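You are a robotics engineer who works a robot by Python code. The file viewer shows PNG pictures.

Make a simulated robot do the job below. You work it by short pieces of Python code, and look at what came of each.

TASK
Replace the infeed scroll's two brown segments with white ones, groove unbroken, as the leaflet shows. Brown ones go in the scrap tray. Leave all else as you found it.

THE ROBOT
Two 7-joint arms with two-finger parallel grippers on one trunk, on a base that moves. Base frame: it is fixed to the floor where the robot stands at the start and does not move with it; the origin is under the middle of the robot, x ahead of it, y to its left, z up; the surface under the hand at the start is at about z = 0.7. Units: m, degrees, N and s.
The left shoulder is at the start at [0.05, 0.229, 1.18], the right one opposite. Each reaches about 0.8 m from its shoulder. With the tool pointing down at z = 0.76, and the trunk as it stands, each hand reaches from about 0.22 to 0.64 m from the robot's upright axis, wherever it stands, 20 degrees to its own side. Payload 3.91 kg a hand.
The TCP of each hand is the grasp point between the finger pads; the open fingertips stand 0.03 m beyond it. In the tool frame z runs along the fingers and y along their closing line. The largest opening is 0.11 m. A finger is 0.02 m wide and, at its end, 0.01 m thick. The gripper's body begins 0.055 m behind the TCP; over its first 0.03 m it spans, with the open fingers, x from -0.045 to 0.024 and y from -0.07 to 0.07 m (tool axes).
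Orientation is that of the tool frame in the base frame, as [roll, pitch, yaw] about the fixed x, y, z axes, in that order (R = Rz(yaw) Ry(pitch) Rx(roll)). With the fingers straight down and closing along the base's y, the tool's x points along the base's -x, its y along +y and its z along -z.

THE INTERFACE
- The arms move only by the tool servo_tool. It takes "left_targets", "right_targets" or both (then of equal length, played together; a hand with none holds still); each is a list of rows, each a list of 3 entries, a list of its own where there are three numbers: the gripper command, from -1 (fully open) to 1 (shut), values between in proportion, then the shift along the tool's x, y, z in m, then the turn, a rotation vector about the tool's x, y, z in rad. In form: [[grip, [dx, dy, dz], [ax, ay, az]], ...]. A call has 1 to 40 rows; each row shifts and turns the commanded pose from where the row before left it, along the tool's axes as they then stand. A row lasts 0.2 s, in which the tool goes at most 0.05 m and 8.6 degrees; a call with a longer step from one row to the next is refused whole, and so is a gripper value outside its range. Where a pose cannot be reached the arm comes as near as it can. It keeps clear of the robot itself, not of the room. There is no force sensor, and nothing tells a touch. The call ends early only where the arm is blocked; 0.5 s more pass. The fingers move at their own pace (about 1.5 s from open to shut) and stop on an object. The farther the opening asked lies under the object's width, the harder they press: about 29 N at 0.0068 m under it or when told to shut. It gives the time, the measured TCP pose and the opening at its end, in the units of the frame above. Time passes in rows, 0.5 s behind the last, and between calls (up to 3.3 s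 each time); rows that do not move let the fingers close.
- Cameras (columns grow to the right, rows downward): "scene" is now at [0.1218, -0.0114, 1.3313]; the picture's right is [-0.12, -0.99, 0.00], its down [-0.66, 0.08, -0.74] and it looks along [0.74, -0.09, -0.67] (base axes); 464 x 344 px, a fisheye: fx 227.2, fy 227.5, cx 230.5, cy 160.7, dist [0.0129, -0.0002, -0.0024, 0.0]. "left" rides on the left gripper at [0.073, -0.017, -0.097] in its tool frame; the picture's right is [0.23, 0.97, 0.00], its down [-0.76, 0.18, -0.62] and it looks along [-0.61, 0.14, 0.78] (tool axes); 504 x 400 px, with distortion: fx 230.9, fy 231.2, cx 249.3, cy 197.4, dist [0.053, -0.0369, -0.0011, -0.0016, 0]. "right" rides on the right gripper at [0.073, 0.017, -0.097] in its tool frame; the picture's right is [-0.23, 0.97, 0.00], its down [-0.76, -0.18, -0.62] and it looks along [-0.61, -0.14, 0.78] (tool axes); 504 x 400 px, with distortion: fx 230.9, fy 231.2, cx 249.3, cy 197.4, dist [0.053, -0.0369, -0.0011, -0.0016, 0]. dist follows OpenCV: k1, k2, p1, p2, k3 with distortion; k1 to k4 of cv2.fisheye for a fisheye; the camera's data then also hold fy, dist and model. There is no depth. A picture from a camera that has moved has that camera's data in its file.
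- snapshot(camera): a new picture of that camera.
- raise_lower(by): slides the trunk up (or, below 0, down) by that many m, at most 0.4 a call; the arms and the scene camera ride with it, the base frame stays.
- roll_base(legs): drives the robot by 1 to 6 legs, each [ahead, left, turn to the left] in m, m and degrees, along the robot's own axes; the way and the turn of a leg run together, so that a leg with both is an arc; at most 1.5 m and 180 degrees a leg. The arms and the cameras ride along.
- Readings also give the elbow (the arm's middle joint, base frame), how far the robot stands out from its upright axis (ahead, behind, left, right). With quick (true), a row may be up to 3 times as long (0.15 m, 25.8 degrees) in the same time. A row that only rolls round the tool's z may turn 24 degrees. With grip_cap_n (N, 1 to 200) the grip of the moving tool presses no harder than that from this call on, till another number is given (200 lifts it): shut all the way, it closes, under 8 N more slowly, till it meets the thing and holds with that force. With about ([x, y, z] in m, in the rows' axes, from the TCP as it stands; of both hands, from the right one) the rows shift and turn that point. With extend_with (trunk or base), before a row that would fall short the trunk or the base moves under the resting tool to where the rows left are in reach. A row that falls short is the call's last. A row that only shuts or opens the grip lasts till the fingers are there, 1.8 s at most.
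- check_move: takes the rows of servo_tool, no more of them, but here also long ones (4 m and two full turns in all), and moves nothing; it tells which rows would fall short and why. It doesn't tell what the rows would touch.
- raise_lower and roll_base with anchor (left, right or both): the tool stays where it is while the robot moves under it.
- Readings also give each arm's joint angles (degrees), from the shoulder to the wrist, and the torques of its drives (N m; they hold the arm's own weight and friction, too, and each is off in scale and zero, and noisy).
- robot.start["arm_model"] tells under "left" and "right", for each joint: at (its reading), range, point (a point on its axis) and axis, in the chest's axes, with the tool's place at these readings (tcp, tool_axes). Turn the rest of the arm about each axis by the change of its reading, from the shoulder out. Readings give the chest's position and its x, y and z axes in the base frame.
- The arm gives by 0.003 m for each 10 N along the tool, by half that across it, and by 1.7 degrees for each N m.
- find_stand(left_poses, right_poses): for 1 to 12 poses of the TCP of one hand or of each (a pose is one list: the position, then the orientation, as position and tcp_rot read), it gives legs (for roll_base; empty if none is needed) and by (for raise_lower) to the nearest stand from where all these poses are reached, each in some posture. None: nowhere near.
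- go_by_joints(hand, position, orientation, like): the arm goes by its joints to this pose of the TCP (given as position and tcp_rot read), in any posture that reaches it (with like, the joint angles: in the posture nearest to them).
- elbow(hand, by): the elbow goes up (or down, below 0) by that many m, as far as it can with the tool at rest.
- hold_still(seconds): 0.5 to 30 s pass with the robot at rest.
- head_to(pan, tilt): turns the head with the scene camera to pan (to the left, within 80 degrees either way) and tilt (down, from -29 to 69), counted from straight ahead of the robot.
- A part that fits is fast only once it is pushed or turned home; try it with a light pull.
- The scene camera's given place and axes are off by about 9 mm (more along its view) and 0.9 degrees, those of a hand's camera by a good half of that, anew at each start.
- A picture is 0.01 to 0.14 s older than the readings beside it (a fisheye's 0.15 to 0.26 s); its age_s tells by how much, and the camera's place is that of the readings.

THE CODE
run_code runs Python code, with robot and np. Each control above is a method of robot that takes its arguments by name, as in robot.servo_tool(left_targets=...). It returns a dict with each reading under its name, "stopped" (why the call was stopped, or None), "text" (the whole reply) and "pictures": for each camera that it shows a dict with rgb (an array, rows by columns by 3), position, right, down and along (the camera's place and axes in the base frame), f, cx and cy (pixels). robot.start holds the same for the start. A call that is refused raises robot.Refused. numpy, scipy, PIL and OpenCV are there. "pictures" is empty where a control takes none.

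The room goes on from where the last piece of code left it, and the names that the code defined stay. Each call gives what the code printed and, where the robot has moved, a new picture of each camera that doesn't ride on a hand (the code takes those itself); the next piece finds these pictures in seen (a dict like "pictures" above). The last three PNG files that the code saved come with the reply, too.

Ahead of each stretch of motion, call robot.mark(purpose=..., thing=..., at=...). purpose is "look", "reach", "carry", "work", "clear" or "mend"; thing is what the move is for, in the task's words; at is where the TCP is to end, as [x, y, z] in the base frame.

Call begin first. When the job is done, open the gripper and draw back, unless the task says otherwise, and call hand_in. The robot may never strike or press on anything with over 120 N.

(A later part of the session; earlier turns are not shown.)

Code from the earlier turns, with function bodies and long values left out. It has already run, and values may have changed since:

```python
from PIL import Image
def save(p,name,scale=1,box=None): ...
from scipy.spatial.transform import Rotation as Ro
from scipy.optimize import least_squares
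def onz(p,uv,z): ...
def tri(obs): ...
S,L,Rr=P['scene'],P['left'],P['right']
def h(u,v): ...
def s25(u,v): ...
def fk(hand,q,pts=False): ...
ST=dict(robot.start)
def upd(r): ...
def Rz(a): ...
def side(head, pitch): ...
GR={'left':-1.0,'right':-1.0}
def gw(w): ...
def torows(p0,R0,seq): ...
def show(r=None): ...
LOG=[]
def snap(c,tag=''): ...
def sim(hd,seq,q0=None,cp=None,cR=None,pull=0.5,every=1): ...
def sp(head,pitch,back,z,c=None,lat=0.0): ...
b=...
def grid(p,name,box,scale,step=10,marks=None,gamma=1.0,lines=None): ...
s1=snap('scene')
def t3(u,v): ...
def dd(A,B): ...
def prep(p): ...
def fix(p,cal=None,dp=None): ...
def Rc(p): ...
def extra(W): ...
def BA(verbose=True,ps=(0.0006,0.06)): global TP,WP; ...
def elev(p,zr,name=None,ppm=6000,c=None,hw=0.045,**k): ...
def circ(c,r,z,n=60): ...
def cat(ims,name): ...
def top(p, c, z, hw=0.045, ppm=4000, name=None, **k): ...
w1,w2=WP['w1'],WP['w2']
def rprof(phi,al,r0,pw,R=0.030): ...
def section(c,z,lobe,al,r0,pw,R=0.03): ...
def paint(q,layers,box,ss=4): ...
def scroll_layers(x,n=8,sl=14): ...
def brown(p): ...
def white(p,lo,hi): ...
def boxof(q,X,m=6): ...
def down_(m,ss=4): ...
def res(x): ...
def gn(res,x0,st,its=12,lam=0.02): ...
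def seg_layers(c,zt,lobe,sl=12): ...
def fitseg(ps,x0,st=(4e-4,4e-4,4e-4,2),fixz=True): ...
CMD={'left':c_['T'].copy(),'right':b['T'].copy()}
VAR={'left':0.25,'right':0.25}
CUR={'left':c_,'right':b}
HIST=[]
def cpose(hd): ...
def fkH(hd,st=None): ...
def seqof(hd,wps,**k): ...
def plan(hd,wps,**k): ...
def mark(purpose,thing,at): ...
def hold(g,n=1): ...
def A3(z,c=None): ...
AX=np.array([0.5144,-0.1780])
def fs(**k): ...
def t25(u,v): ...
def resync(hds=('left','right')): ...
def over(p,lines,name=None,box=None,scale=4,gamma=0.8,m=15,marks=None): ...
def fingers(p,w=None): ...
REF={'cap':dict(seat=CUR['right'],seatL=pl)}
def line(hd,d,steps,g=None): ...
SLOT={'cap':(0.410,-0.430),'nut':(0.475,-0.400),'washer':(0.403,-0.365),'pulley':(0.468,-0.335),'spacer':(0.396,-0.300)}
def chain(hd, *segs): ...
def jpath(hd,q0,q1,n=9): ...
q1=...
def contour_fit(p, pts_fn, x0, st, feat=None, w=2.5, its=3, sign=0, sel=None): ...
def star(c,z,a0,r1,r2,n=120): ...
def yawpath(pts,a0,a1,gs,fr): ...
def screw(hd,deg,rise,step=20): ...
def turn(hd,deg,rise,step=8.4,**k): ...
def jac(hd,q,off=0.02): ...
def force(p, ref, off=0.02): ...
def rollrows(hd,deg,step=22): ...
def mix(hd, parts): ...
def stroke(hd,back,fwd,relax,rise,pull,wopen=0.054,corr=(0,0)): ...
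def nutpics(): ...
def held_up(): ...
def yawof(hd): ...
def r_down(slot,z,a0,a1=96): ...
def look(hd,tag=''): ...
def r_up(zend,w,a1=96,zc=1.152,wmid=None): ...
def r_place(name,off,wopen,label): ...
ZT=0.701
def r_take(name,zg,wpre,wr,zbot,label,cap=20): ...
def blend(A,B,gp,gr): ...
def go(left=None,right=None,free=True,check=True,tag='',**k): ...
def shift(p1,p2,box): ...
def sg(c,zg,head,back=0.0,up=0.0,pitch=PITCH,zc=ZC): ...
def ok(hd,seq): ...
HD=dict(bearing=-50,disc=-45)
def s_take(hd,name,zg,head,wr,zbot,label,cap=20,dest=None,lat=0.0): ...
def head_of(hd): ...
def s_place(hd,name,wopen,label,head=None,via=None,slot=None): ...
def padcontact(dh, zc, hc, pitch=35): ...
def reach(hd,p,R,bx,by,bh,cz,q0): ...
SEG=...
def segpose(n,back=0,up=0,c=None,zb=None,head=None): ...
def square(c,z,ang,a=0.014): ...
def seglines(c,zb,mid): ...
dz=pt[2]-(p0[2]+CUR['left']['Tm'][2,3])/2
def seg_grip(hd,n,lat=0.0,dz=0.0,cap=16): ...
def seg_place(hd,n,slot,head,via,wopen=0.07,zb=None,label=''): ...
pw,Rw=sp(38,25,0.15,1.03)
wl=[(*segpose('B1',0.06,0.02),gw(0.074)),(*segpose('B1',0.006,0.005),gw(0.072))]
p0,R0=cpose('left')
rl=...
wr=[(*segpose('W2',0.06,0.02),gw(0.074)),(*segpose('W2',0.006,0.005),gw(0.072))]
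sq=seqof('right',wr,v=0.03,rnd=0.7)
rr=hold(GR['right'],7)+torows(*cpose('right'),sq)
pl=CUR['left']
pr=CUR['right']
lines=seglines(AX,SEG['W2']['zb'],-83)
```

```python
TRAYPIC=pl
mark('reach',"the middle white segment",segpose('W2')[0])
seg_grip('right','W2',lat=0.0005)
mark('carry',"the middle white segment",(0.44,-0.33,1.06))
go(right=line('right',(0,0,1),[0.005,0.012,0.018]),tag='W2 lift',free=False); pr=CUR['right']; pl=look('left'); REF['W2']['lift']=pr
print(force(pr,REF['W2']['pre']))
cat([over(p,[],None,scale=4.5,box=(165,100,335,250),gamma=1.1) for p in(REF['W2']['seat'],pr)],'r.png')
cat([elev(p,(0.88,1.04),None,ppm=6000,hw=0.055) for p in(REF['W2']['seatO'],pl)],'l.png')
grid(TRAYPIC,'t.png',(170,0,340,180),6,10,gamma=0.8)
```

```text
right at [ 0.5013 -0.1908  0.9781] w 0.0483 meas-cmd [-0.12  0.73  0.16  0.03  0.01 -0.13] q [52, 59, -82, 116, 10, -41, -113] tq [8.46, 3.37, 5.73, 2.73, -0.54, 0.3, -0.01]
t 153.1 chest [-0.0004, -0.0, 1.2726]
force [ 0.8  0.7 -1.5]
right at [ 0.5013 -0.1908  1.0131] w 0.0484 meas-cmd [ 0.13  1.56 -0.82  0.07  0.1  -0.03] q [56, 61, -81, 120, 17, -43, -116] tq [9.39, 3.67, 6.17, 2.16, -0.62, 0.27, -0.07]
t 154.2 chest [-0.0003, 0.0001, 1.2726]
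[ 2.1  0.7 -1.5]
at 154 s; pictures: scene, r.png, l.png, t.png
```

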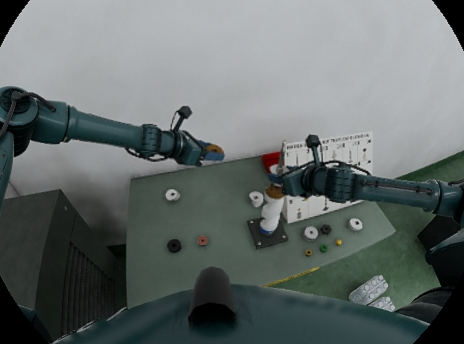

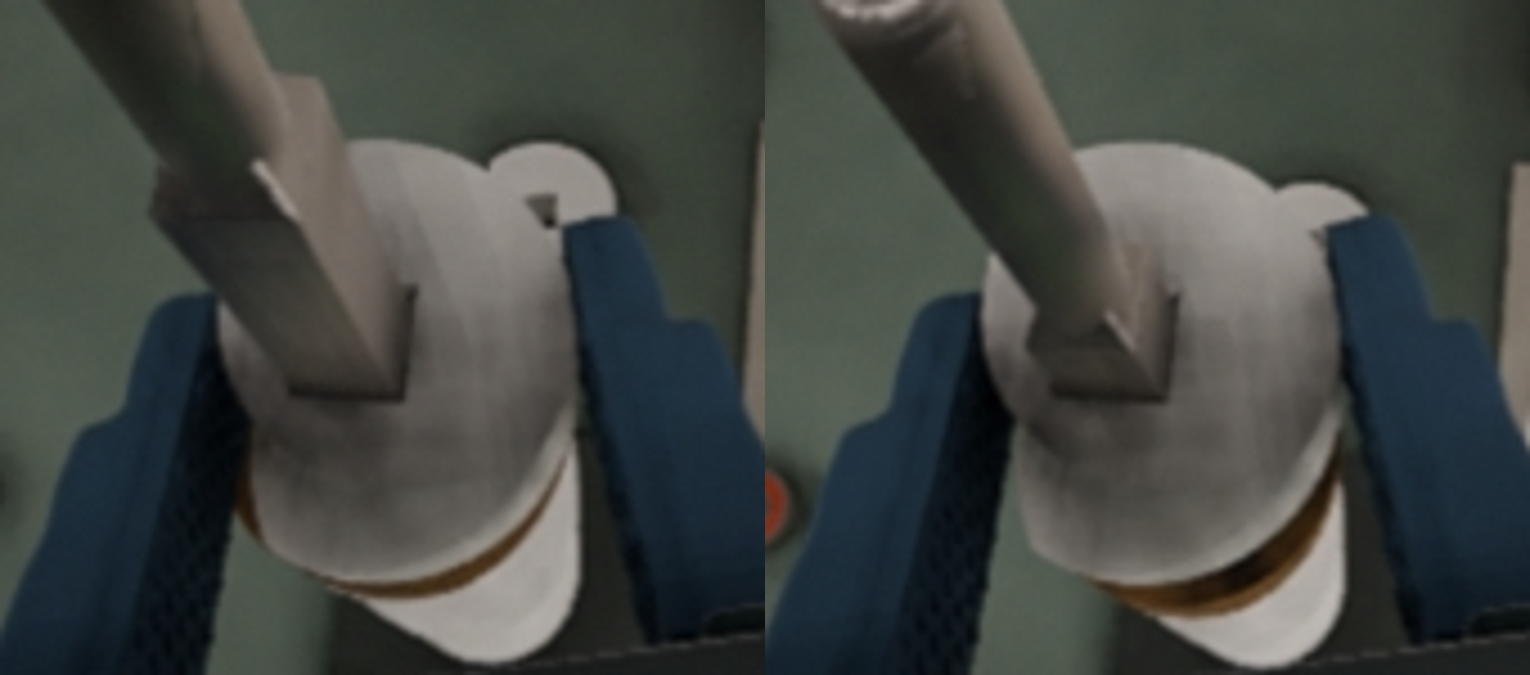

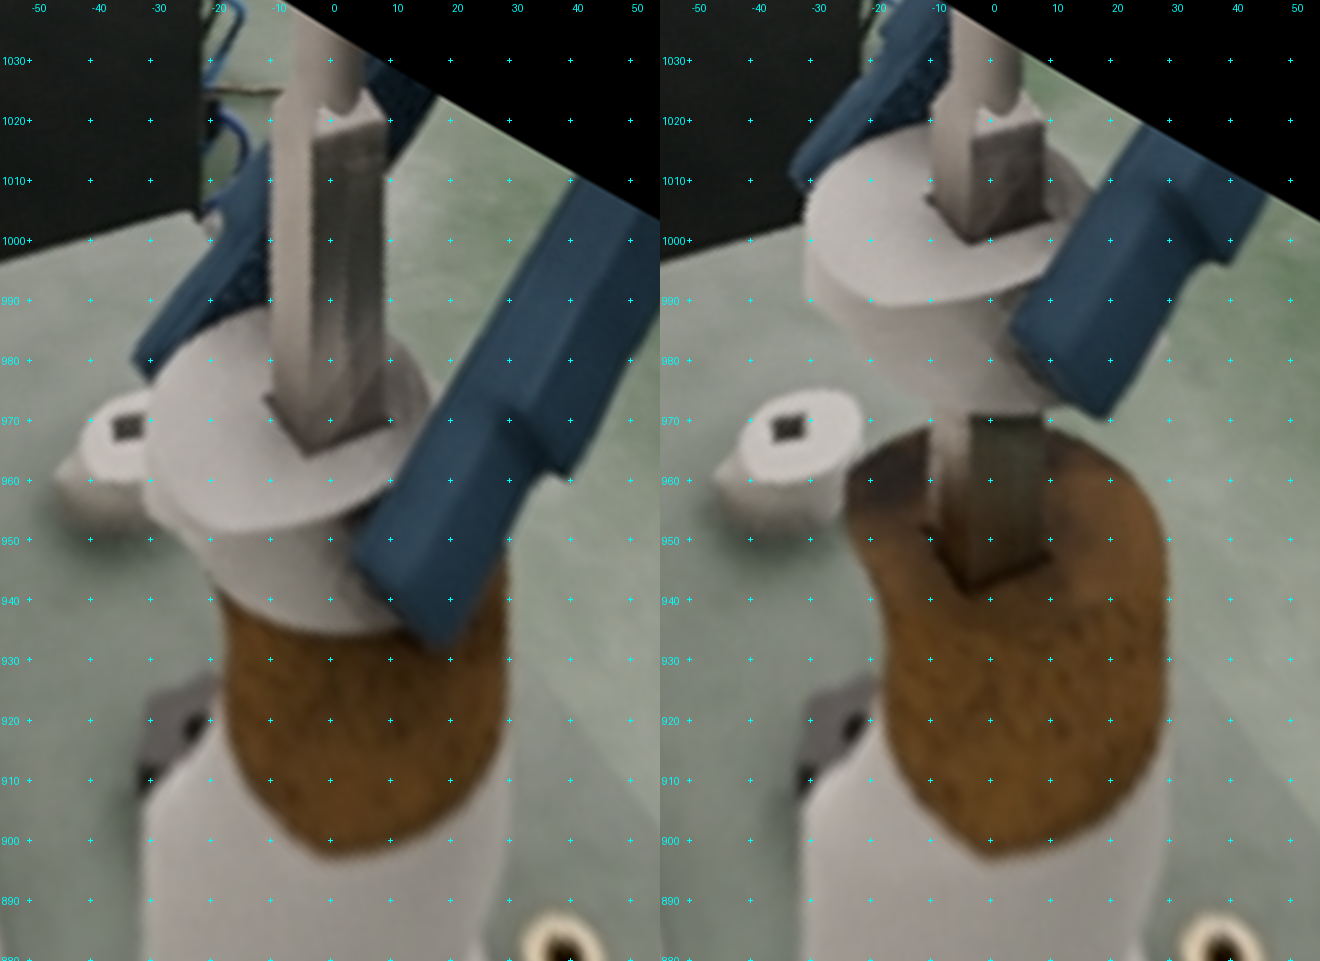

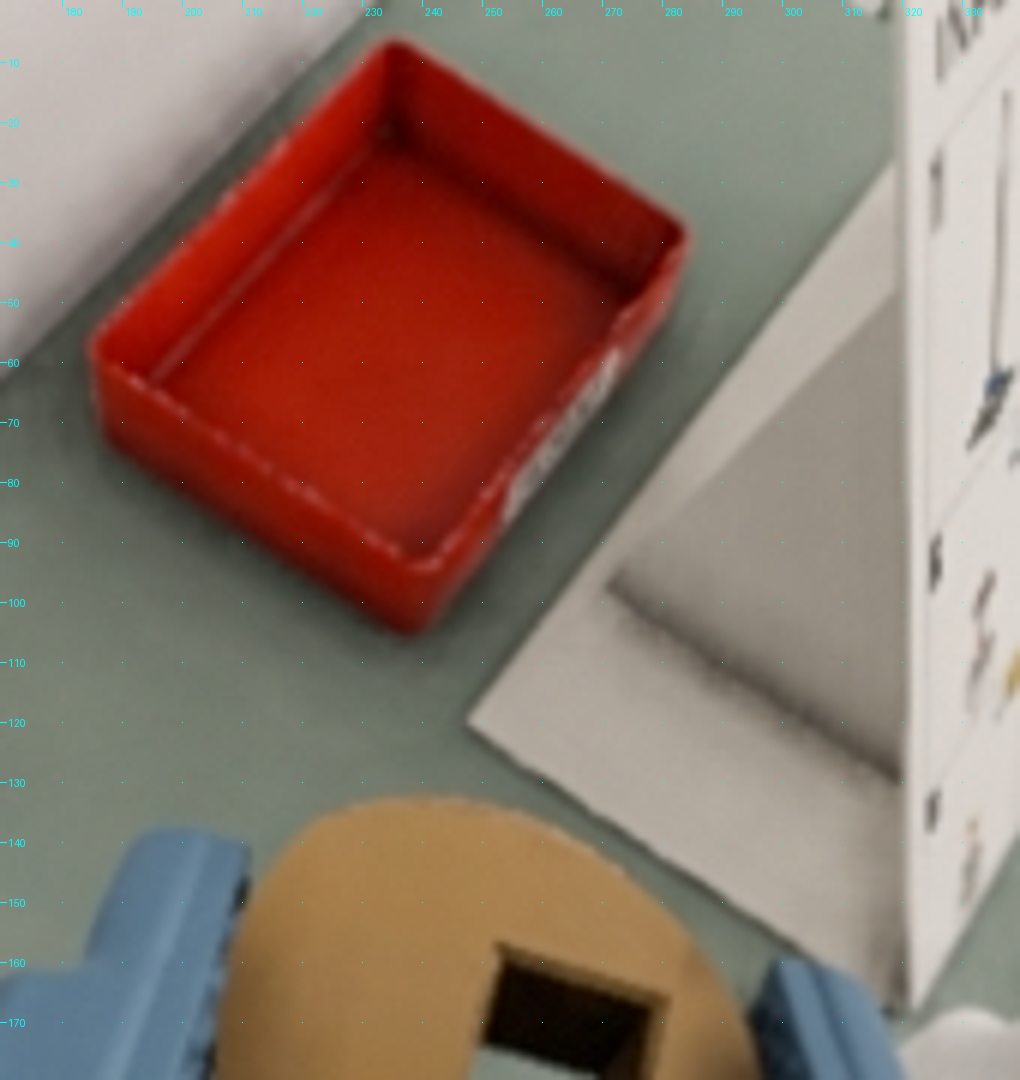

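```python
p0,R0=cpose('right')
go(right=plan('right',[(p0+[0,0,0.136],None)],v=0.03),tag='W2 up'); REF['W2']['up']=CUR['right']
pw,Rw=sp(48,30,0.17,1.09)
sq=seqof('right',[(cpose('right')[0]+[-0.03,-0.06,0],side(32,35)),(pw,Rw)],v=0.035,rnd=0.7); sim('right',sq,every=2)
go(right=torows(*cpose('right'),sq),tag='W2 wait')
ch=[p for p in HIST if p['tag']=='cap hover'][0]; q1,q2=fix(TRAYPIC),fix(ch)
for n,u1,u2 in[('NL',(241,95),h(761,92)),('FL',(184,57),h(932,8)),('FR',(235,5.5),h(939,206))]: print(n,tri([(q1,u1),(q2,u2)]))
for zz in(0.74,): print([onz(q1,u,zz).round(3).tolist() for u in[(241,95),(184,57),(235,5.5),(285,39)]])
print('bottom',onz(q1,(238,105.5),ZT),onz(q1,(187,71),ZT),'foot',onz(q1,(247.5,119.5),ZT+0.003),'wedge',onz(q1,(270.5,97),ZT+0.003),onz(q1,(319,129),ZT+0.003))
print('wall',onz(q1,(171,62),ZT),onz(q1,(228,3),ZT))
save(CUR['right'],'r.png',2)
```

```text
right at [ 0.5007 -0.1902  1.1491] w 0.0484 meas-cmd [-0.88  0.82  0.11 -0.01  0.05 -0.06] q [74, 64, -75, 128, 44, -55, -127] tq [8.41, 1.09, 6.21, 0.55, -0.75, 0.55, 0.02]
t 155.7 chest [-0.0003, -0.0, 1.2726]
0 [ 0.493 -0.206  1.149] [  74.   70.  -76.  128.   49.  -50. -133.] err 0.0 el [ 0.17 -0.51  1.24]
2 [ 0.458 -0.26   1.138] [  73.   86.  -78.  128.   74.  -31. -166.] err 0.0 el [ 0.09 -0.54  1.26]
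4 [ 0.412 -0.296  1.1  ] [ -14.  120.  -22.  125.   55.   19. -147.] err 0.0 el [ 0.11 -0.5   1.41]
5 [ 0.401 -0.304  1.09 ] [ -14.  119.  -26.  124.   49.   24. -146.] err 0.0 el [ 0.1  -0.5   1.41]
right hand would fall short: row 4, 5, 6 (row 4: joint 7 at its end (1 is at the shoulder); short by 0.023 m and 4.0 degrees; another posture of the arm reaches the last pose; with extend_with the robot looks for a place from which the rows are in reach)
Traceback (most recent call last):
  File "code71", line 6, in <module>
    go(right=torows(*cpose('right'),sq),tag='W2 wait')
    ~~^^^^^^^^^^^^^^^^^^^^^^^^^^^^^^^^^^^^^^^^^^^^^^^^
  File "code51", line 10, in go
    if 'every row is in reach' not in t: print(t); raise RuntimeError('not in reach')
                                                   ^^^^^^^^^^^^^^^^^^^^^^^^^^^^^^^^^^
RuntimeError: not in reach
at 156 s; pictures: scene
```

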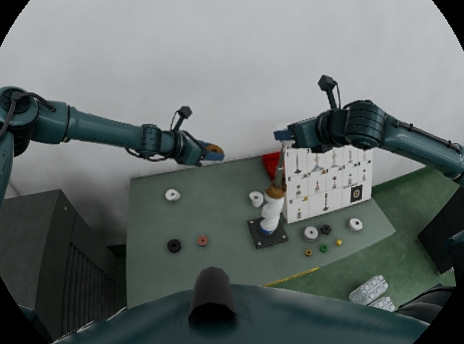

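```python
ch=[p for p in HIST if p['tag']=='cap hover'][0]; q1,q2=fix(TRAYPIC),fix(ch)
for n,u1,u2 in[('NL',(241,95),h(761,92)),('FL',(184,57),h(932,8)),('FR',(235,5.5),h(939,206))]: print(n,tri([(q1,u1),(q2,u2)]))
for zz in(0.74,): print([onz(q1,u,zz).round(3).tolist() for u in[(241,95),(184,57),(235,5.5),(285,39)]])
print('bottom',onz(q1,(238,105.5),ZT),onz(q1,(187,71),ZT),'foot',onz(q1,(247.5,119.5),ZT+0.003),'wedge',onz(q1,(270.5,97),ZT+0.003),onz(q1,(319,129),ZT+0.003))
print('wall',onz(q1,(171,62),ZT),onz(q1,(228,3),ZT))
def swiv(hd,p,R,ang,cp,cR,q0):
    # IK with the elbow at a swivel angle (0 = below the shoulder-wrist line, 90 = outward, 180 = above)
    sg_=1 if hd=='left' else -1; S_=np.array([0.05,0.229*sg_,0]); pl=cR.T@(np.array(p)-cp);Rl=cR.T@R; W=pl-Rl[:,2]*0.19; d=np.linalg.norm(W-S_); u=(W-S_)/d
    if d>0.608: return None,9
    a_=(0.3107**2-0.3006**2+d*d)/(2*d); r=np.sqrt(0.3107**2-a_*a_); dn=np.array([0,0,-1.]); dn-=u*(dn@u); dn/=np.linalg.norm(dn); out=np.cross(u,dn)*sg_
    E=S_+u*a_+r*(dn*np.cos(np.radians(ang))+out*np.sin(np.radians(ang)))
    def f(q):
        T,RT,o=fk(hd,q,True); return np.r_[(T-pl)*1000,np.degrees(Ro.from_matrix(RT.T@Rl).as_rotvec())*5,(o[3]-E)*100]
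    s=least_squares(f,np.array(q0,float),max_nfev=40); return s.x,cp+cR@E
stB=(0.135,-0.07,-25); cz=1.05
poses=dict(hold=sg((0.68,-0.06),0.95,-55),tray1=sg((0.805,-0.29),0.745,-58,pitch=42),tray2=sg((0.865,-0.285),0.745,-55,pitch=42),Bhigh=sg(AX,1.14,-69),Blow=sg(AX,0.945,-69),w1=sg(w1,0.72,-66),h1=sg((0.66,0.03),0.72,-110),h2=sg((0.66,0.03),0.72,-6),w2=sg(w2,0.72,-34))
for n,(p,R) in poses.items():
    print(n); q=[60,30,-80,90,-110,20,0]
    for ang in(90,70,50,110,130):
        q_,E=swiv('left',p,R,ang,np.array([stB[0],stB[1],cz]),Rz(stB[2]),q)
        if q_ is None: print('  far'); break
        if ang==90: q=q_
        print('  ',ang,np.round(q_).astype(int),E.round(2))
```

```text
NL (array([ 0.7492, -0.2461,  0.7467]), [array([2. , 2.3]), array([ 3.5, -1.3])])
FL (array([ 0.8903, -0.2336,  0.7452]), [array([-0.2, -0.2]), array([-0.3,  0.1])])
FR (array([ 0.9192, -0.4322,  0.737 ]), [array([-0.4, -0.6]), array([-0.8,  0.2])])
[[0.758, -0.252, 0.74], [0.894, -0.237, 0.74], [0.915, -0.428, 0.74], [0.78, -0.442, 0.74]]
bottom [ 0.7618 -0.2552  0.701 ] [ 0.894  -0.2416  0.701 ] foot [ 0.7243 -0.2409  0.704 ] wedge [ 0.7223 -0.324   0.704 ] [ 0.5913 -0.3383  0.704 ]
wall [ 0.9318 -0.2339  0.701 ] [ 0.9626 -0.4664  0.701 ]
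hold
   90 [ 101   80  -97  127 -108   40   27] [0.47 0.36 1.06]
   70 [  37   70  -26  127 -111   57   19] [0.47 0.34 0.97]
   50 [  27   53   -7  127 -116   74   11] [0.47 0.3  0.89]
   110 [ 154   68 -158  127 -110   23   39] [0.46 0.34 1.15]
   130 [ 162   51 -175  127 -144    7   82] [0.45 0.3  1.23]
tray1
   90 [  73   23  -92   60 -108   27   11] [0.58 0.09 0.97]
   70 [  63   22  -71   60 -119   37    4] [0.56 0.09 0.92]
   50 [  54   17  -50   60 -129   45   -5] [0.54 0.08 0.88]
   110 [  84   21 -113   60  -96   17   17] [0.58 0.08 1.01]
   130 [  92   16 -134   60  -74    7   13] [0.58 0.05 1.05]
tray2
   90 [ 74  14 -91  37 -84  27 -15] [0.57 0.04 0.97]
   70 [  68   13  -71   37 -102   34  -15] [0.56 0.04 0.94]
   50 [  62   10  -50   37 -118   40  -19] [0.55 0.04 0.92]
   110 [  80   13 -112   37  -61   21  -19] [0.57 0.04 0.99]
   130 [  86   10 -132   37  -29   17  -33] [0.57 0.02 1.01]
Bhigh
   90 [122  52 -76 128 -85  64  43] [0.53 0.26 1.16]
   70 [ 98  44 -49 128 -93  82  44] [0.57 0.21 1.1 ]
   50 [  84   30  -31  128 -102  100   41] [0.59 0.14 1.04]
   110 [ 151   52 -108  128  -74   46   39] [0.47 0.28 1.23]
   130 [ 173   42 -134  128  -56   30   27] [0.4  0.28 1.29]
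Blow
   90 [  93   58  -88  145 -130   54   58] [0.55 0.27 1.06]
   70 [  61   52  -56  145 -129   69   44] [0.54 0.25 0.96]
   50 [  42   38  -35  145 -131   84   31] [0.52 0.21 0.88]
   110 [ 125   53 -122  145 -137   40   76] [0.53 0.26 1.16]
   130 [ 145   40 -143  145 -156   29  105] [0.5  0.22 1.24]
w1
   90 [  55   55  -87  107 -151   21   40] [0.52 0.27 0.94]
   70 [  31   50  -55  107 -136   31   11] [0.48 0.27 0.87]
   50 [  16   38  -32  107 -132   43   -8] [0.43 0.25 0.81]
   110 [  81   52 -120  107 -186   18   89] [0.56 0.24 1.01]
   130 [  98   41 -144  107 -215   24  133] [0.58 0.19 1.07]
h1
   90 [ 34  67 -53  80 -48  68 -98] [0.47 0.33 0.94]
   70 [ 18  57 -23  80 -65  79 -91] [0.45 0.32 0.89]
   50 [ 13  44  -4  80 -81  92 -87] [0.43 0.28 0.84]
   110 [  67   70  -99   79  -28   60 -110] [0.5  0.33 1.  ]
   130 [  95   63 -140   79   -5   57 -124] [0.53 0.3  1.05]
h2
   90 [  36   67  -78  128 -188   75  100] [0.47 0.33 0.94]
   70 [   3   57  -39  128 -191   72   82] [0.41 0.34 0.87]
   50 [ -10   42  -20  128 -193   69   63] [0.34 0.31 0.81]
   110 [  77   63 -125  128 -184   77  119] [0.53 0.3  1.  ]
   130 [  98   50 -152  128 -180   78  137] [0.56 0.24 1.06]
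w2
   90 [ 137  116 -161  108 -114   17   -4] [0.33 0.4  0.94]
   70 [ 147  131 -157  108 -112   32  -19] [0.3  0.37 0.87]
   50 [ 157  145 -151  108 -115   47  -29] [0.28 0.32 0.81]
   110 [ 119  101 -155  107 -174    5   69] [0.37 0.41 1.01]
   130 [  -7   96  -42  107 -245   16  152] [0.42 0.39 1.07]
at 156 s; pictures: none, as the robot has not moved
```

```python
p0,R0=cpose('right')
for pw,hh in[((0.46,-0.34,1.11),15),((0.46,-0.34,1.10),5),((0.45,-0.33,1.08),10),((0.47,-0.34,1.12),0)]:
    sq=seqof('right',[(p0+[-0.015,-0.07,0],None),(pw,side(hh,35))],v=0.035,rnd=0.7); print(pw,hh,ok('right',sq)); sim('right',sq,every=10)
q1=fix(S); q2=fix(L); q3=fix(s1)
print('cab top corner',tri([(fix(S),s25(113,419)),(fix(L),h(938,337))]))
print('screw',tri([(fix(S),s25(126,470)),(fix(L),h(926,274)),(fix(b),t3(241,10))]))
print('slat corner',tri([(fix(S),s25(136,564)),(fix(L),h(938,160)),(fix(b),t3(219,143))]))
```

```text
(0.46, -0.34, 1.11) 15 OK
0 [ 0.497 -0.206  1.149] [  74.   68.  -75.  128.   46.  -53. -129.] err 0.0 el [ 0.18 -0.51  1.24]
5 [ 0.46 -0.34  1.11] [  69.   92.  -80.  128.   49.  -32. -137.] err 0.0 el [ 0.06 -0.54  1.27]
(0.46, -0.34, 1.1) 5 OK
0 [ 0.497 -0.207  1.149] [  74.   68.  -75.  128.   46.  -53. -129.] err 0.0 el [ 0.18 -0.51  1.24]
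5 [ 0.46 -0.34  1.1 ] [  67.   89.  -81.  131.   32.  -42. -116.] err 0.0 el [ 0.07 -0.54  1.27]
(0.45, -0.33, 1.08) 10 OK
0 [ 0.498 -0.205  1.149] [  74.   68.  -75.  128.   46.  -53. -129.] err 0.0 el [ 0.18 -0.51  1.24]
6 [ 0.45 -0.33  1.08] [  64.   90.  -83.  131.   29.  -36. -117.] err 0.0 el [ 0.07 -0.54  1.27]
(0.47, -0.34, 1.12) 0 OK
0 [ 0.498 -0.205  1.149] [  74.   68.  -75.  128.   46.  -53. -129.] err 0.0 el [ 0.18 -0.51  1.24]
6 [ 0.47 -0.34  1.12] [  69.   87.  -78.  131.   34.  -51. -114.] err 0.0 el [ 0.09 -0.54  1.26]
cab top corner (array([0.5307, 0.4729, 0.9939]), [array([0.1, 0. ]), array([0.1, 0. ])])
screw (array([0.4919, 0.4611, 0.9508]), [array([-0.3, -0. ]), array([-0. , -0.9]), array([ 0.5, -0.5])])
slat corner (array([0.4112, 0.456 , 0.8854]), [array([-0.7, -0.4]), array([-0.6, -1.1]), array([0.5, 0. ])])
at 156 s; pictures: scene
```

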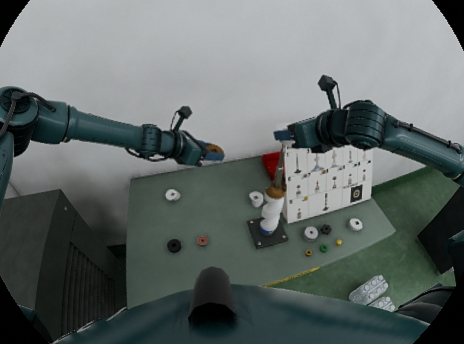

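```python
p0,R0=cpose('right')
mark('carry',"the middle white segment",(0.47,-0.345,1.115))
go(right=plan('right',[(p0+[-0.012,-0.07,0],None),((0.47,-0.345,1.115),side(8,35))],v=0.035,rnd=0.7),tag='W2 wait')
SLOT['B1']=(0.665,0.0); HD['B1']=-48
mark('carry',"the upper brown segment",segpose('B1',c=SLOT['B1'],zb=ZT,head=HD['B1'])[0])
z0=ST['chest position'][2]
r=upd(robot.raise_lower(by=-0.20)); show()
for hd in CMD: CMD[hd][2,3]+=ST['chest position'][2]-z0
def resync(hds=('left','right')):
    for hd in hds:
        p=look(hd); print(hd,'moved',dd(CMD[hd],p['Tm'])); CMD[hd]=blend(CMD[hd],p['Tm'],1.0,0.6); VAR[hd]=0.25; p['cmd']=CMD[hd].copy(); HIST.append(p)
resync()
pt,Rt=segpose('B1',c=SLOT['B1'],zb=ZT,head=HD['B1'])
sq=seqof('left',[(pt+[0,0,0.05],Rt),(pt,Rt),(pt+[0,0,0.06],Rt),segpose('B2',0.07,0.02),segpose('B2'),segpose('B2',0,0.195)],v=0.035); sim('left',sq,every=2); print(ok('left',sq))
```

```text
right at [ 0.4691 -0.3446  1.1157] w 0.0484 meas-cmd [-1.3   0.65  1.12 -0.32 -0.07 -0.01] q [66, 90, -77, 129, 41, -40, -126] tq [5.84, 3.11, 6.44, 0.84, -0.5, 0.37, -0.06]
t 157.4 chest [-0.0003, -0.0001, 1.2726]
left [0.601  0.0011 0.8305] [-180.   -54.8  -59.9] w 0.0 q [ 103.   15. -139.   78. -131.  -11.   61.] el [0.35 0.29 1.13]
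right [ 0.4684 -0.3442  0.9172] [179.4 -55.1   8.6] w 0.0484 q [  66.   90.  -76.  129.   42.  -40. -126.] el [ 0.07 -0.54  1.07]
t 160.4 stopped None chest [0.0005, 0.0002, 1.0731] [-0.0004, -0.0026, 0.3]
left moved [-0.26  0.02  1.77  0.1   0.08  0.11]
right moved [-0.7  -0.06  1.38 -0.28 -0.07  0.11]
0 [0.613 0.004 0.82 ] [ 100.   14. -139.   74. -131.  -10.   61.] err 0.0 el [0.35 0.29 1.11]
2 [0.661 0.014 0.775] [  91.    9. -137.   59. -129.   -8.   63.] err 0.0 el [0.36 0.27 1.06]
4 [0.661 0.014 0.75 ] [  86.    8. -136.   55. -130.   -9.   62.] err 0.0 el [0.36 0.26 1.04]
6 [0.642 0.002 0.807] [  96.   12. -135.   68. -129.   -5.   62.] err 0.0 el [0.36 0.28 1.09]
8 [ 0.599 -0.025  0.852] [ 103.   14. -133.   81. -127.   -1.   60.] err 0.0 el [0.35 0.29 1.13]
10 [ 0.555 -0.052  0.896] [ 111.   14. -133.   91. -124.    0.   59.] err 0.0 el [0.34 0.29 1.17]
12 [ 0.512 -0.078  0.941] [ 120.   12. -133.   98. -120.   -1.   60.] err 0.0 el [0.32 0.28 1.22]
14 [ 0.483 -0.112  0.972] [ 128.    6. -134.   99. -117.   -5.   64.] err 0.0 el [0.3  0.25 1.25]
16 [ 0.503 -0.165  0.965] [ 126.   -6. -137.   87. -118.   -9.   72.] err 0.0 el [0.31 0.18 1.24]
18 [ 0.503 -0.165  1.033] [ 138.  -10. -142.   86. -124.  -18.   90.] err 0.0 el [0.26 0.17 1.29]
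20 [ 0.503 -0.165  1.1  ] [ 146.  -11. -144.   81. -132.  -27.  106.] err 0.0 el [0.23 0.16 1.32]
22 [ 0.503 -0.165  1.151] [ 150.  -11. -144.   76. -141.  -33.  117.] err 0.0 el [0.22 0.16 1.33]
OK
at 160 s; pictures: scene
```

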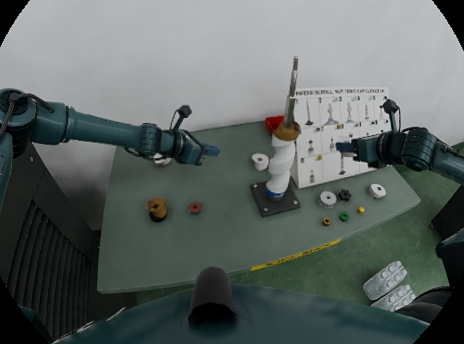

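```python
print(r['text'])
s2=prep(snap('scene')); grid(s2,'s.png',(120,130,300,240),8,0,gamma=0.8)
save(CUR['left'],'l.png',2)
cat([over(p,[],None,scale=4.5,box=(165,100,335,250),gamma=1.1) for p in(REF['W2']['up'],CUR['right'])],'r.png')
```

```text
time_s: 160.4
left_position: [0.601, 0.0011, 0.8305]
left_tcp_rot: [-180.0, -54.8, -59.9]
left_grip_width: 0.0
left_joint angles: [102.9, 14.9, -139.4, 77.8, -131.3, -11.2, 61.3]
left_joint torques: [15.85, -0.63, 7.93, -2.67, 0.17, -0.34, -0.09]
left_elbow: [0.3514, 0.2936, 1.1259]
right_position: [0.4684, -0.3442, 0.9172]
right_tcp_rot: [179.4, -55.1, 8.6]
right_grip_width: 0.0484
right_joint angles: [65.9, 89.5, -75.7, 128.6, 41.7, -40.0, -126.4]
right_joint torques: [5.08, 2.82, 5.92, 0.23, -0.63, 0.5, 0.04]
right_elbow: [0.0722, -0.542, 1.0664]
trunk travel left (down, up): [-0.291, 0.212]
robot x, y, heading: [-0.0004, -0.0026, 0.3]
stands out: [0.633, 0.295, 0.368, 0.601]
chest position: [0.0005, 0.0002, 1.0731]
chest axes: [[1.0, 0.0, 0.0], [0.0, 1.0, 0.0], [0.0, 0.0, 1.0]]
head pan, tilt: [-7.0, 41.9]
at 160 s; pictures: s.png, l.png, r.png
```

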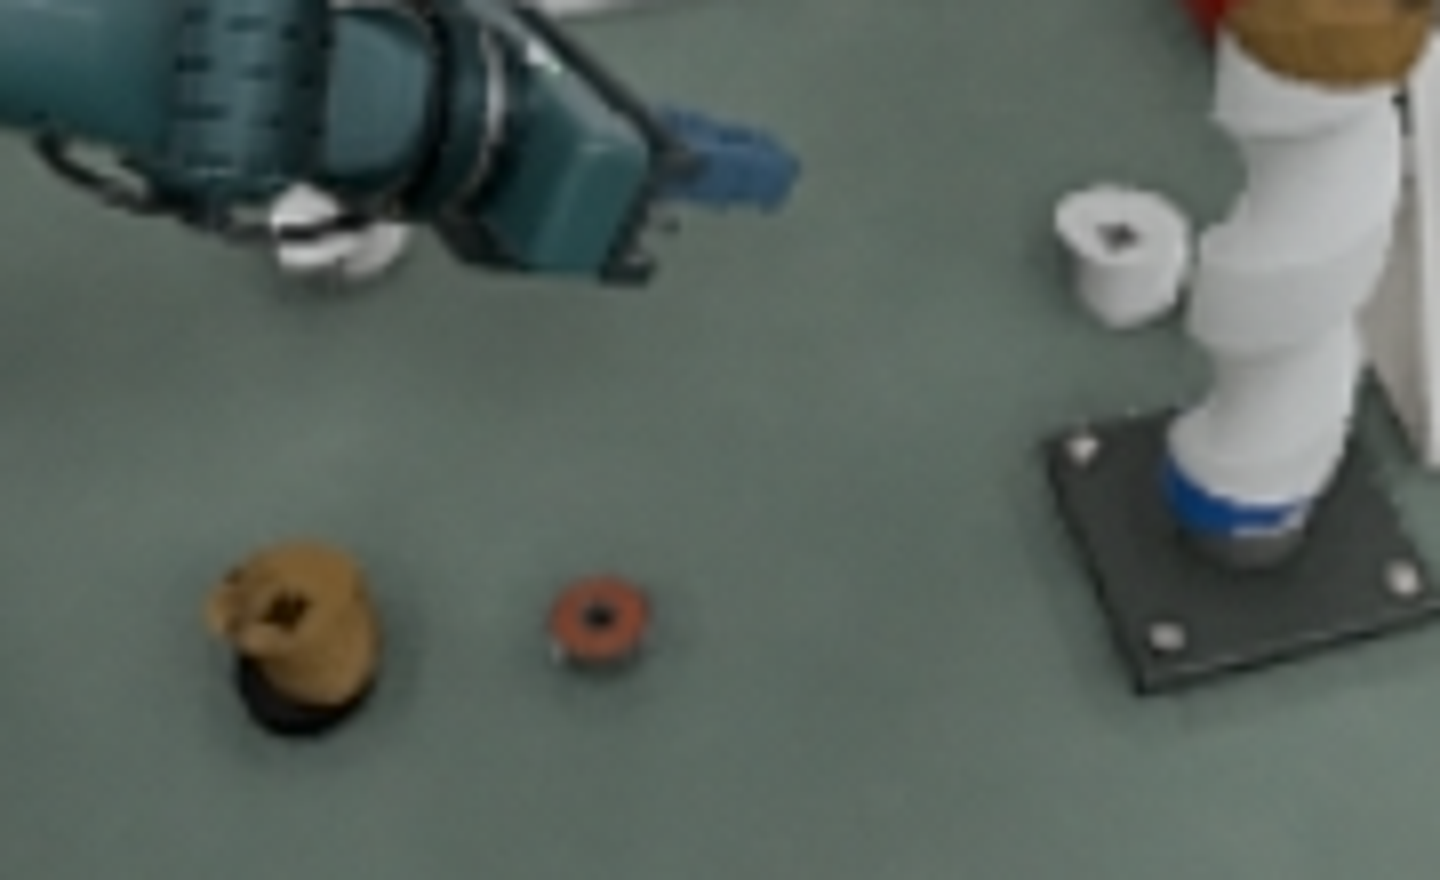

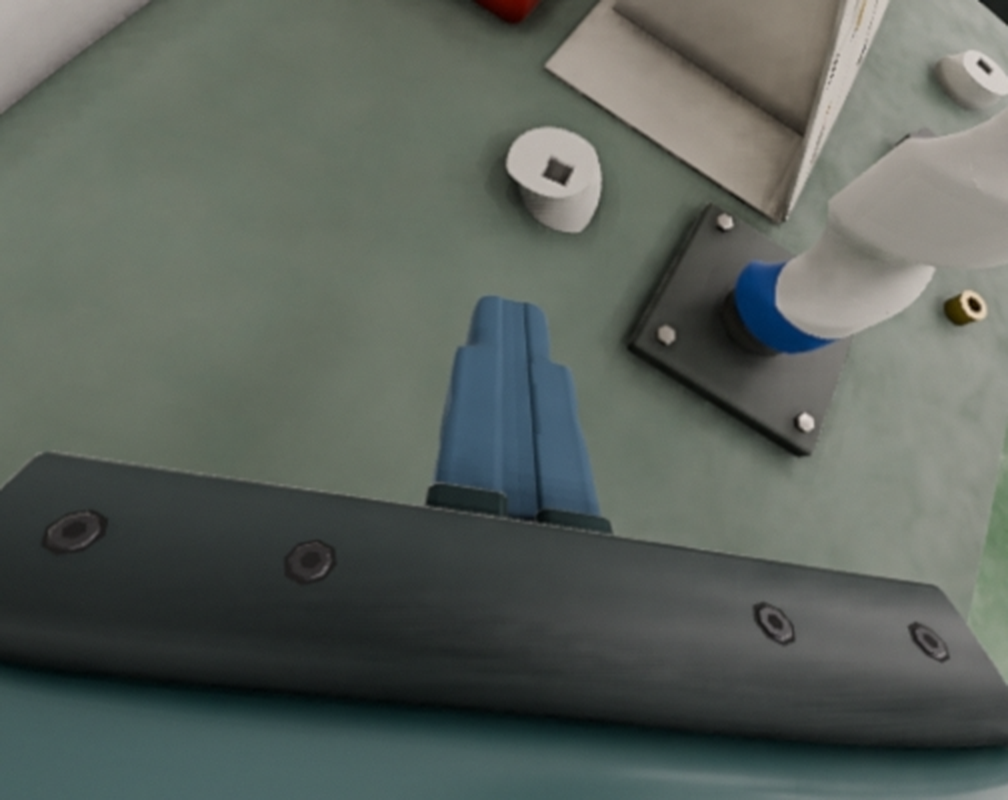

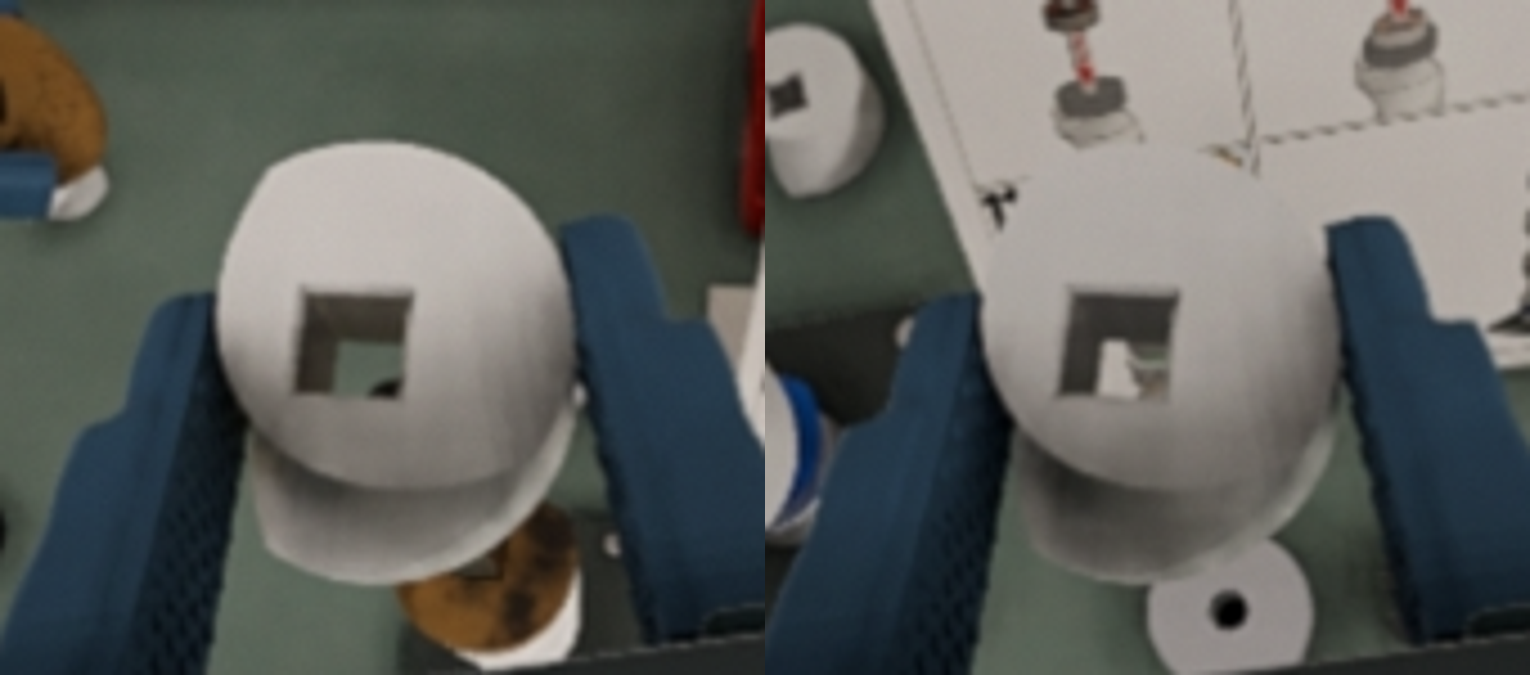

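```python
LP=[p for p in LOG if p['cam']=='left' and 'C0' in p][-7:]
print([(p['tag'],p.get('w')) for p in LP])
ims=[over(p,[],None,scale=3.2,box=(180,115,330,255),gamma=0.9) for p in LP[:6]]
o=Image.new('RGB',(480*3,448*2))
for i,im in enumerate(ims): o.paste(im,(480*(i%3),448*(i//3)))
o.save('l.png')
pu=REF['W2']['up']; pw_=[p for p in HIST if p['tag']=='W2 wait'][-1]
cat([grid(pu,None,(60,60,220,200),4.5,0),grid(pw_,None,(60,40,220,180),4.5,0)],'r.png')
cat([top(s2,SLOT['disc'],z,0.06,5000,gamma=0.7) for z in(0.713,0.735)],'s.png')
```

```text
[('B1 hover', 0.0722), ('B1 grip', 0.0496), ('B1 lift', 0.0494), ('W2 hover', 0.0494), ('', 0.0494), ('', 0.0493), ('', 0.0)]
at 160 s; pictures: l.png, r.png, s.png
```

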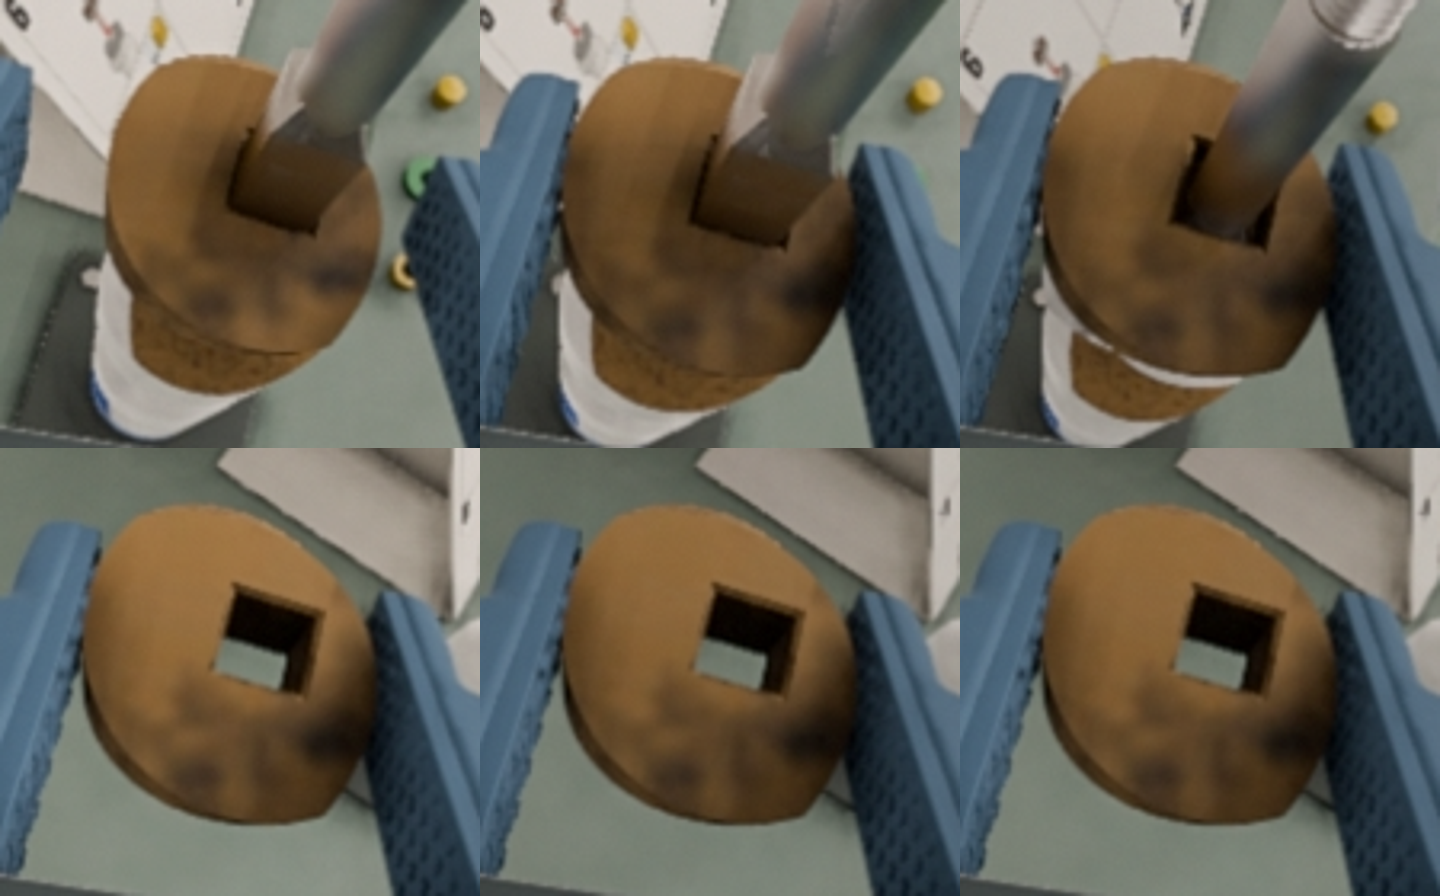

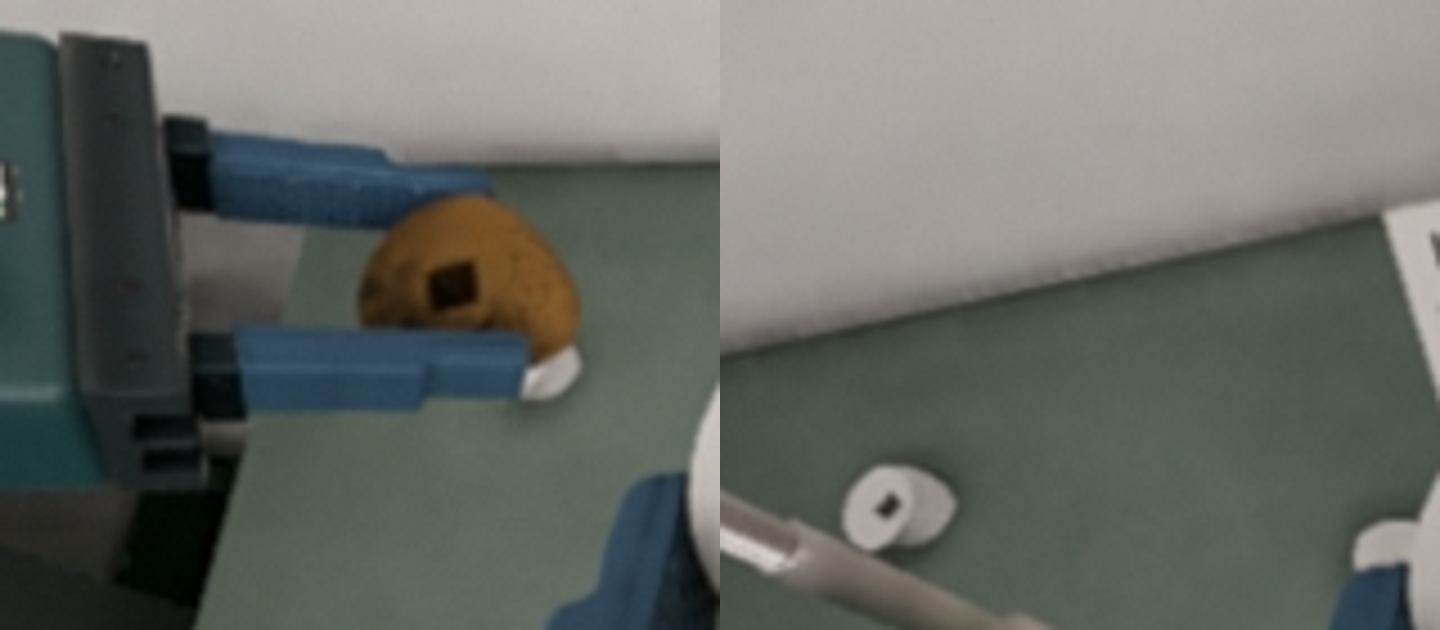

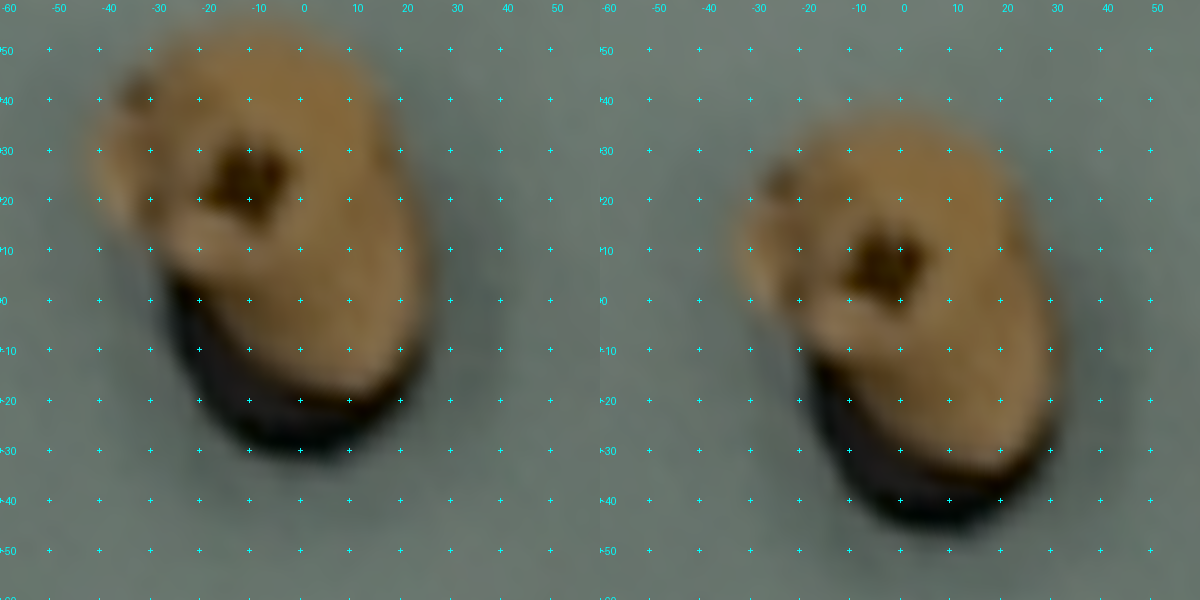

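```python
SLOT['W2']=(0.475,-0.63); HD['W2']=-5
pt,Rt=segpose('W2',c=SLOT['W2'],zb=ZT,head=HD['W2']); pt[2]=ZT+REF['W2']['off']
sq=seqof('right',[((0.46,-0.55,0.86),None),(pt+[0,0,0.07],Rt),(pt+[0,0,0.006],Rt)],v=0.035,rnd=1); sim('right',sq,every=3); rr=torows(*cpose('right'),sq)
wl=[(*segpose('B2',0.10,0.0),gw(0.074)),(*segpose('B2',0.05,0.015),gw(0.074)),(*segpose('B2',0.006,0.005),gw(0.072))]
sq=seqof('left',wl,n=len(rr),rnd=0.7); sim('left',sq,every=3); rl=torows(*cpose('left'),sq)
for i,rw in enumerate(rl): rw[0]=max(gw(0.074),1-0.27*(i+1)) if i<len(rl)-3 else rw[0]
print([round(x[0],2) for x in rl])
mark('carry',"the middle white segment",pt)
go(left=rl,right=rr,tag='W2 low/B2 hover'); REF['W2']['low']=CUR['right']; REF['B2']=dict(hover=CUR['left'])
p0,R0=cpose('right'); dz=pt[2]-(p0[2]+CUR['right']['Tm'][2,3])/2
go(right=plan('right',[(p0+[0,0,dz],None)],n=2)+hold(GR['right'])+hold(gw(0.068)),tag='W2 free'); REF['W2']['free']=CUR['right']
cat([over(REF['W2'][k],[],None,scale=4.5,box=(165,100,335,250),gamma=1) for k in('low','free')],'t.png')
pl=look('left'); lines=seglines(AX,SEG['B2']['zb'],-173)
over(pl,lines+fingers(pl),'l.png',scale=5,box=(150,70,350,270),gamma=0.9)
```

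```text
0 [ 0.468 -0.361  0.913] [  65.   92.  -76.  127.   43.  -36. -129.] err 0.0 el [ 0.06 -0.54  1.07]
3 [ 0.464 -0.462  0.885] [  56.   99.  -76.  113.   66.  -17. -156.] err 0.0 el [ 0.03 -0.54  1.09]
6 [ 0.46  -0.559  0.851] [ -19.  114.  -31.   94.   68.   19. -140.] err 0.0 el [ 0.11 -0.52  1.18]
9 [ 0.458 -0.631  0.785] [ -38.   99.   -9.   79.   61.   13. -137.] err 0.0 el [ 0.1  -0.54  1.1 ]
11 [ 0.458 -0.635  0.735] [ -65.  108.    0.   74.   88.   26. -152.] err 10.3 el [ 0.15 -0.52  1.1 ]
0 [ 0.592 -0.004  0.839] [ 104.   15. -139.   80. -131.  -10.   61.] err 0.0 el [0.35 0.3  1.13]
3 [ 0.537 -0.033  0.89 ] [ 112.   17. -135.   94. -128.   -4.   59.] err 0.0 el [0.33 0.31 1.17]
6 [ 0.483 -0.063  0.941] [ 121.   17. -132.  105. -123.    0.   58.] err 0.0 el [0.31 0.31 1.21]
9 [ 0.487 -0.123  0.967] [ 126.    4. -134.   97. -117.   -5.   65.] err 0.0 el [0.31 0.24 1.25]
11 [ 0.501 -0.159  0.961] [ 125.   -4. -136.   89. -117.   -8.   70.] err 0.0 el [0.31 0.19 1.24]
[0.73, 0.46, 0.19, -0.08, -0.35, -0.35, -0.35, -0.35, -0.35, -0.34, -0.32, -0.31]
right hand would fall short: row 12 (row 12: joint 1 at its end (1 is at the shoulder); short by 0.01 m and 0.0 degrees; another posture of the arm reaches the last pose; with extend_with the robot looks for a place from which the rows are in reach)
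Traceback (most recent call last):
  File "code77", line 10, in <module>
    go(left=rl,right=rr,tag='W2 low/B2 hover'); REF['W2']['low']=CUR['right']; REF['B2']=dict(hover=CUR['left'])
    ~~^^^^^^^^^^^^^^^^^^^^^^^^^^^^^^^^^^^^^^^^
  File "code51", line 10, in go
    if 'every row is in reach' not in t: print(t); raise RuntimeError('not in reach')
                                                   ^^^^^^^^^^^^^^^^^^^^^^^^^^^^^^^^^^
RuntimeError: not in reach
at 160 s; pictures: scene
```

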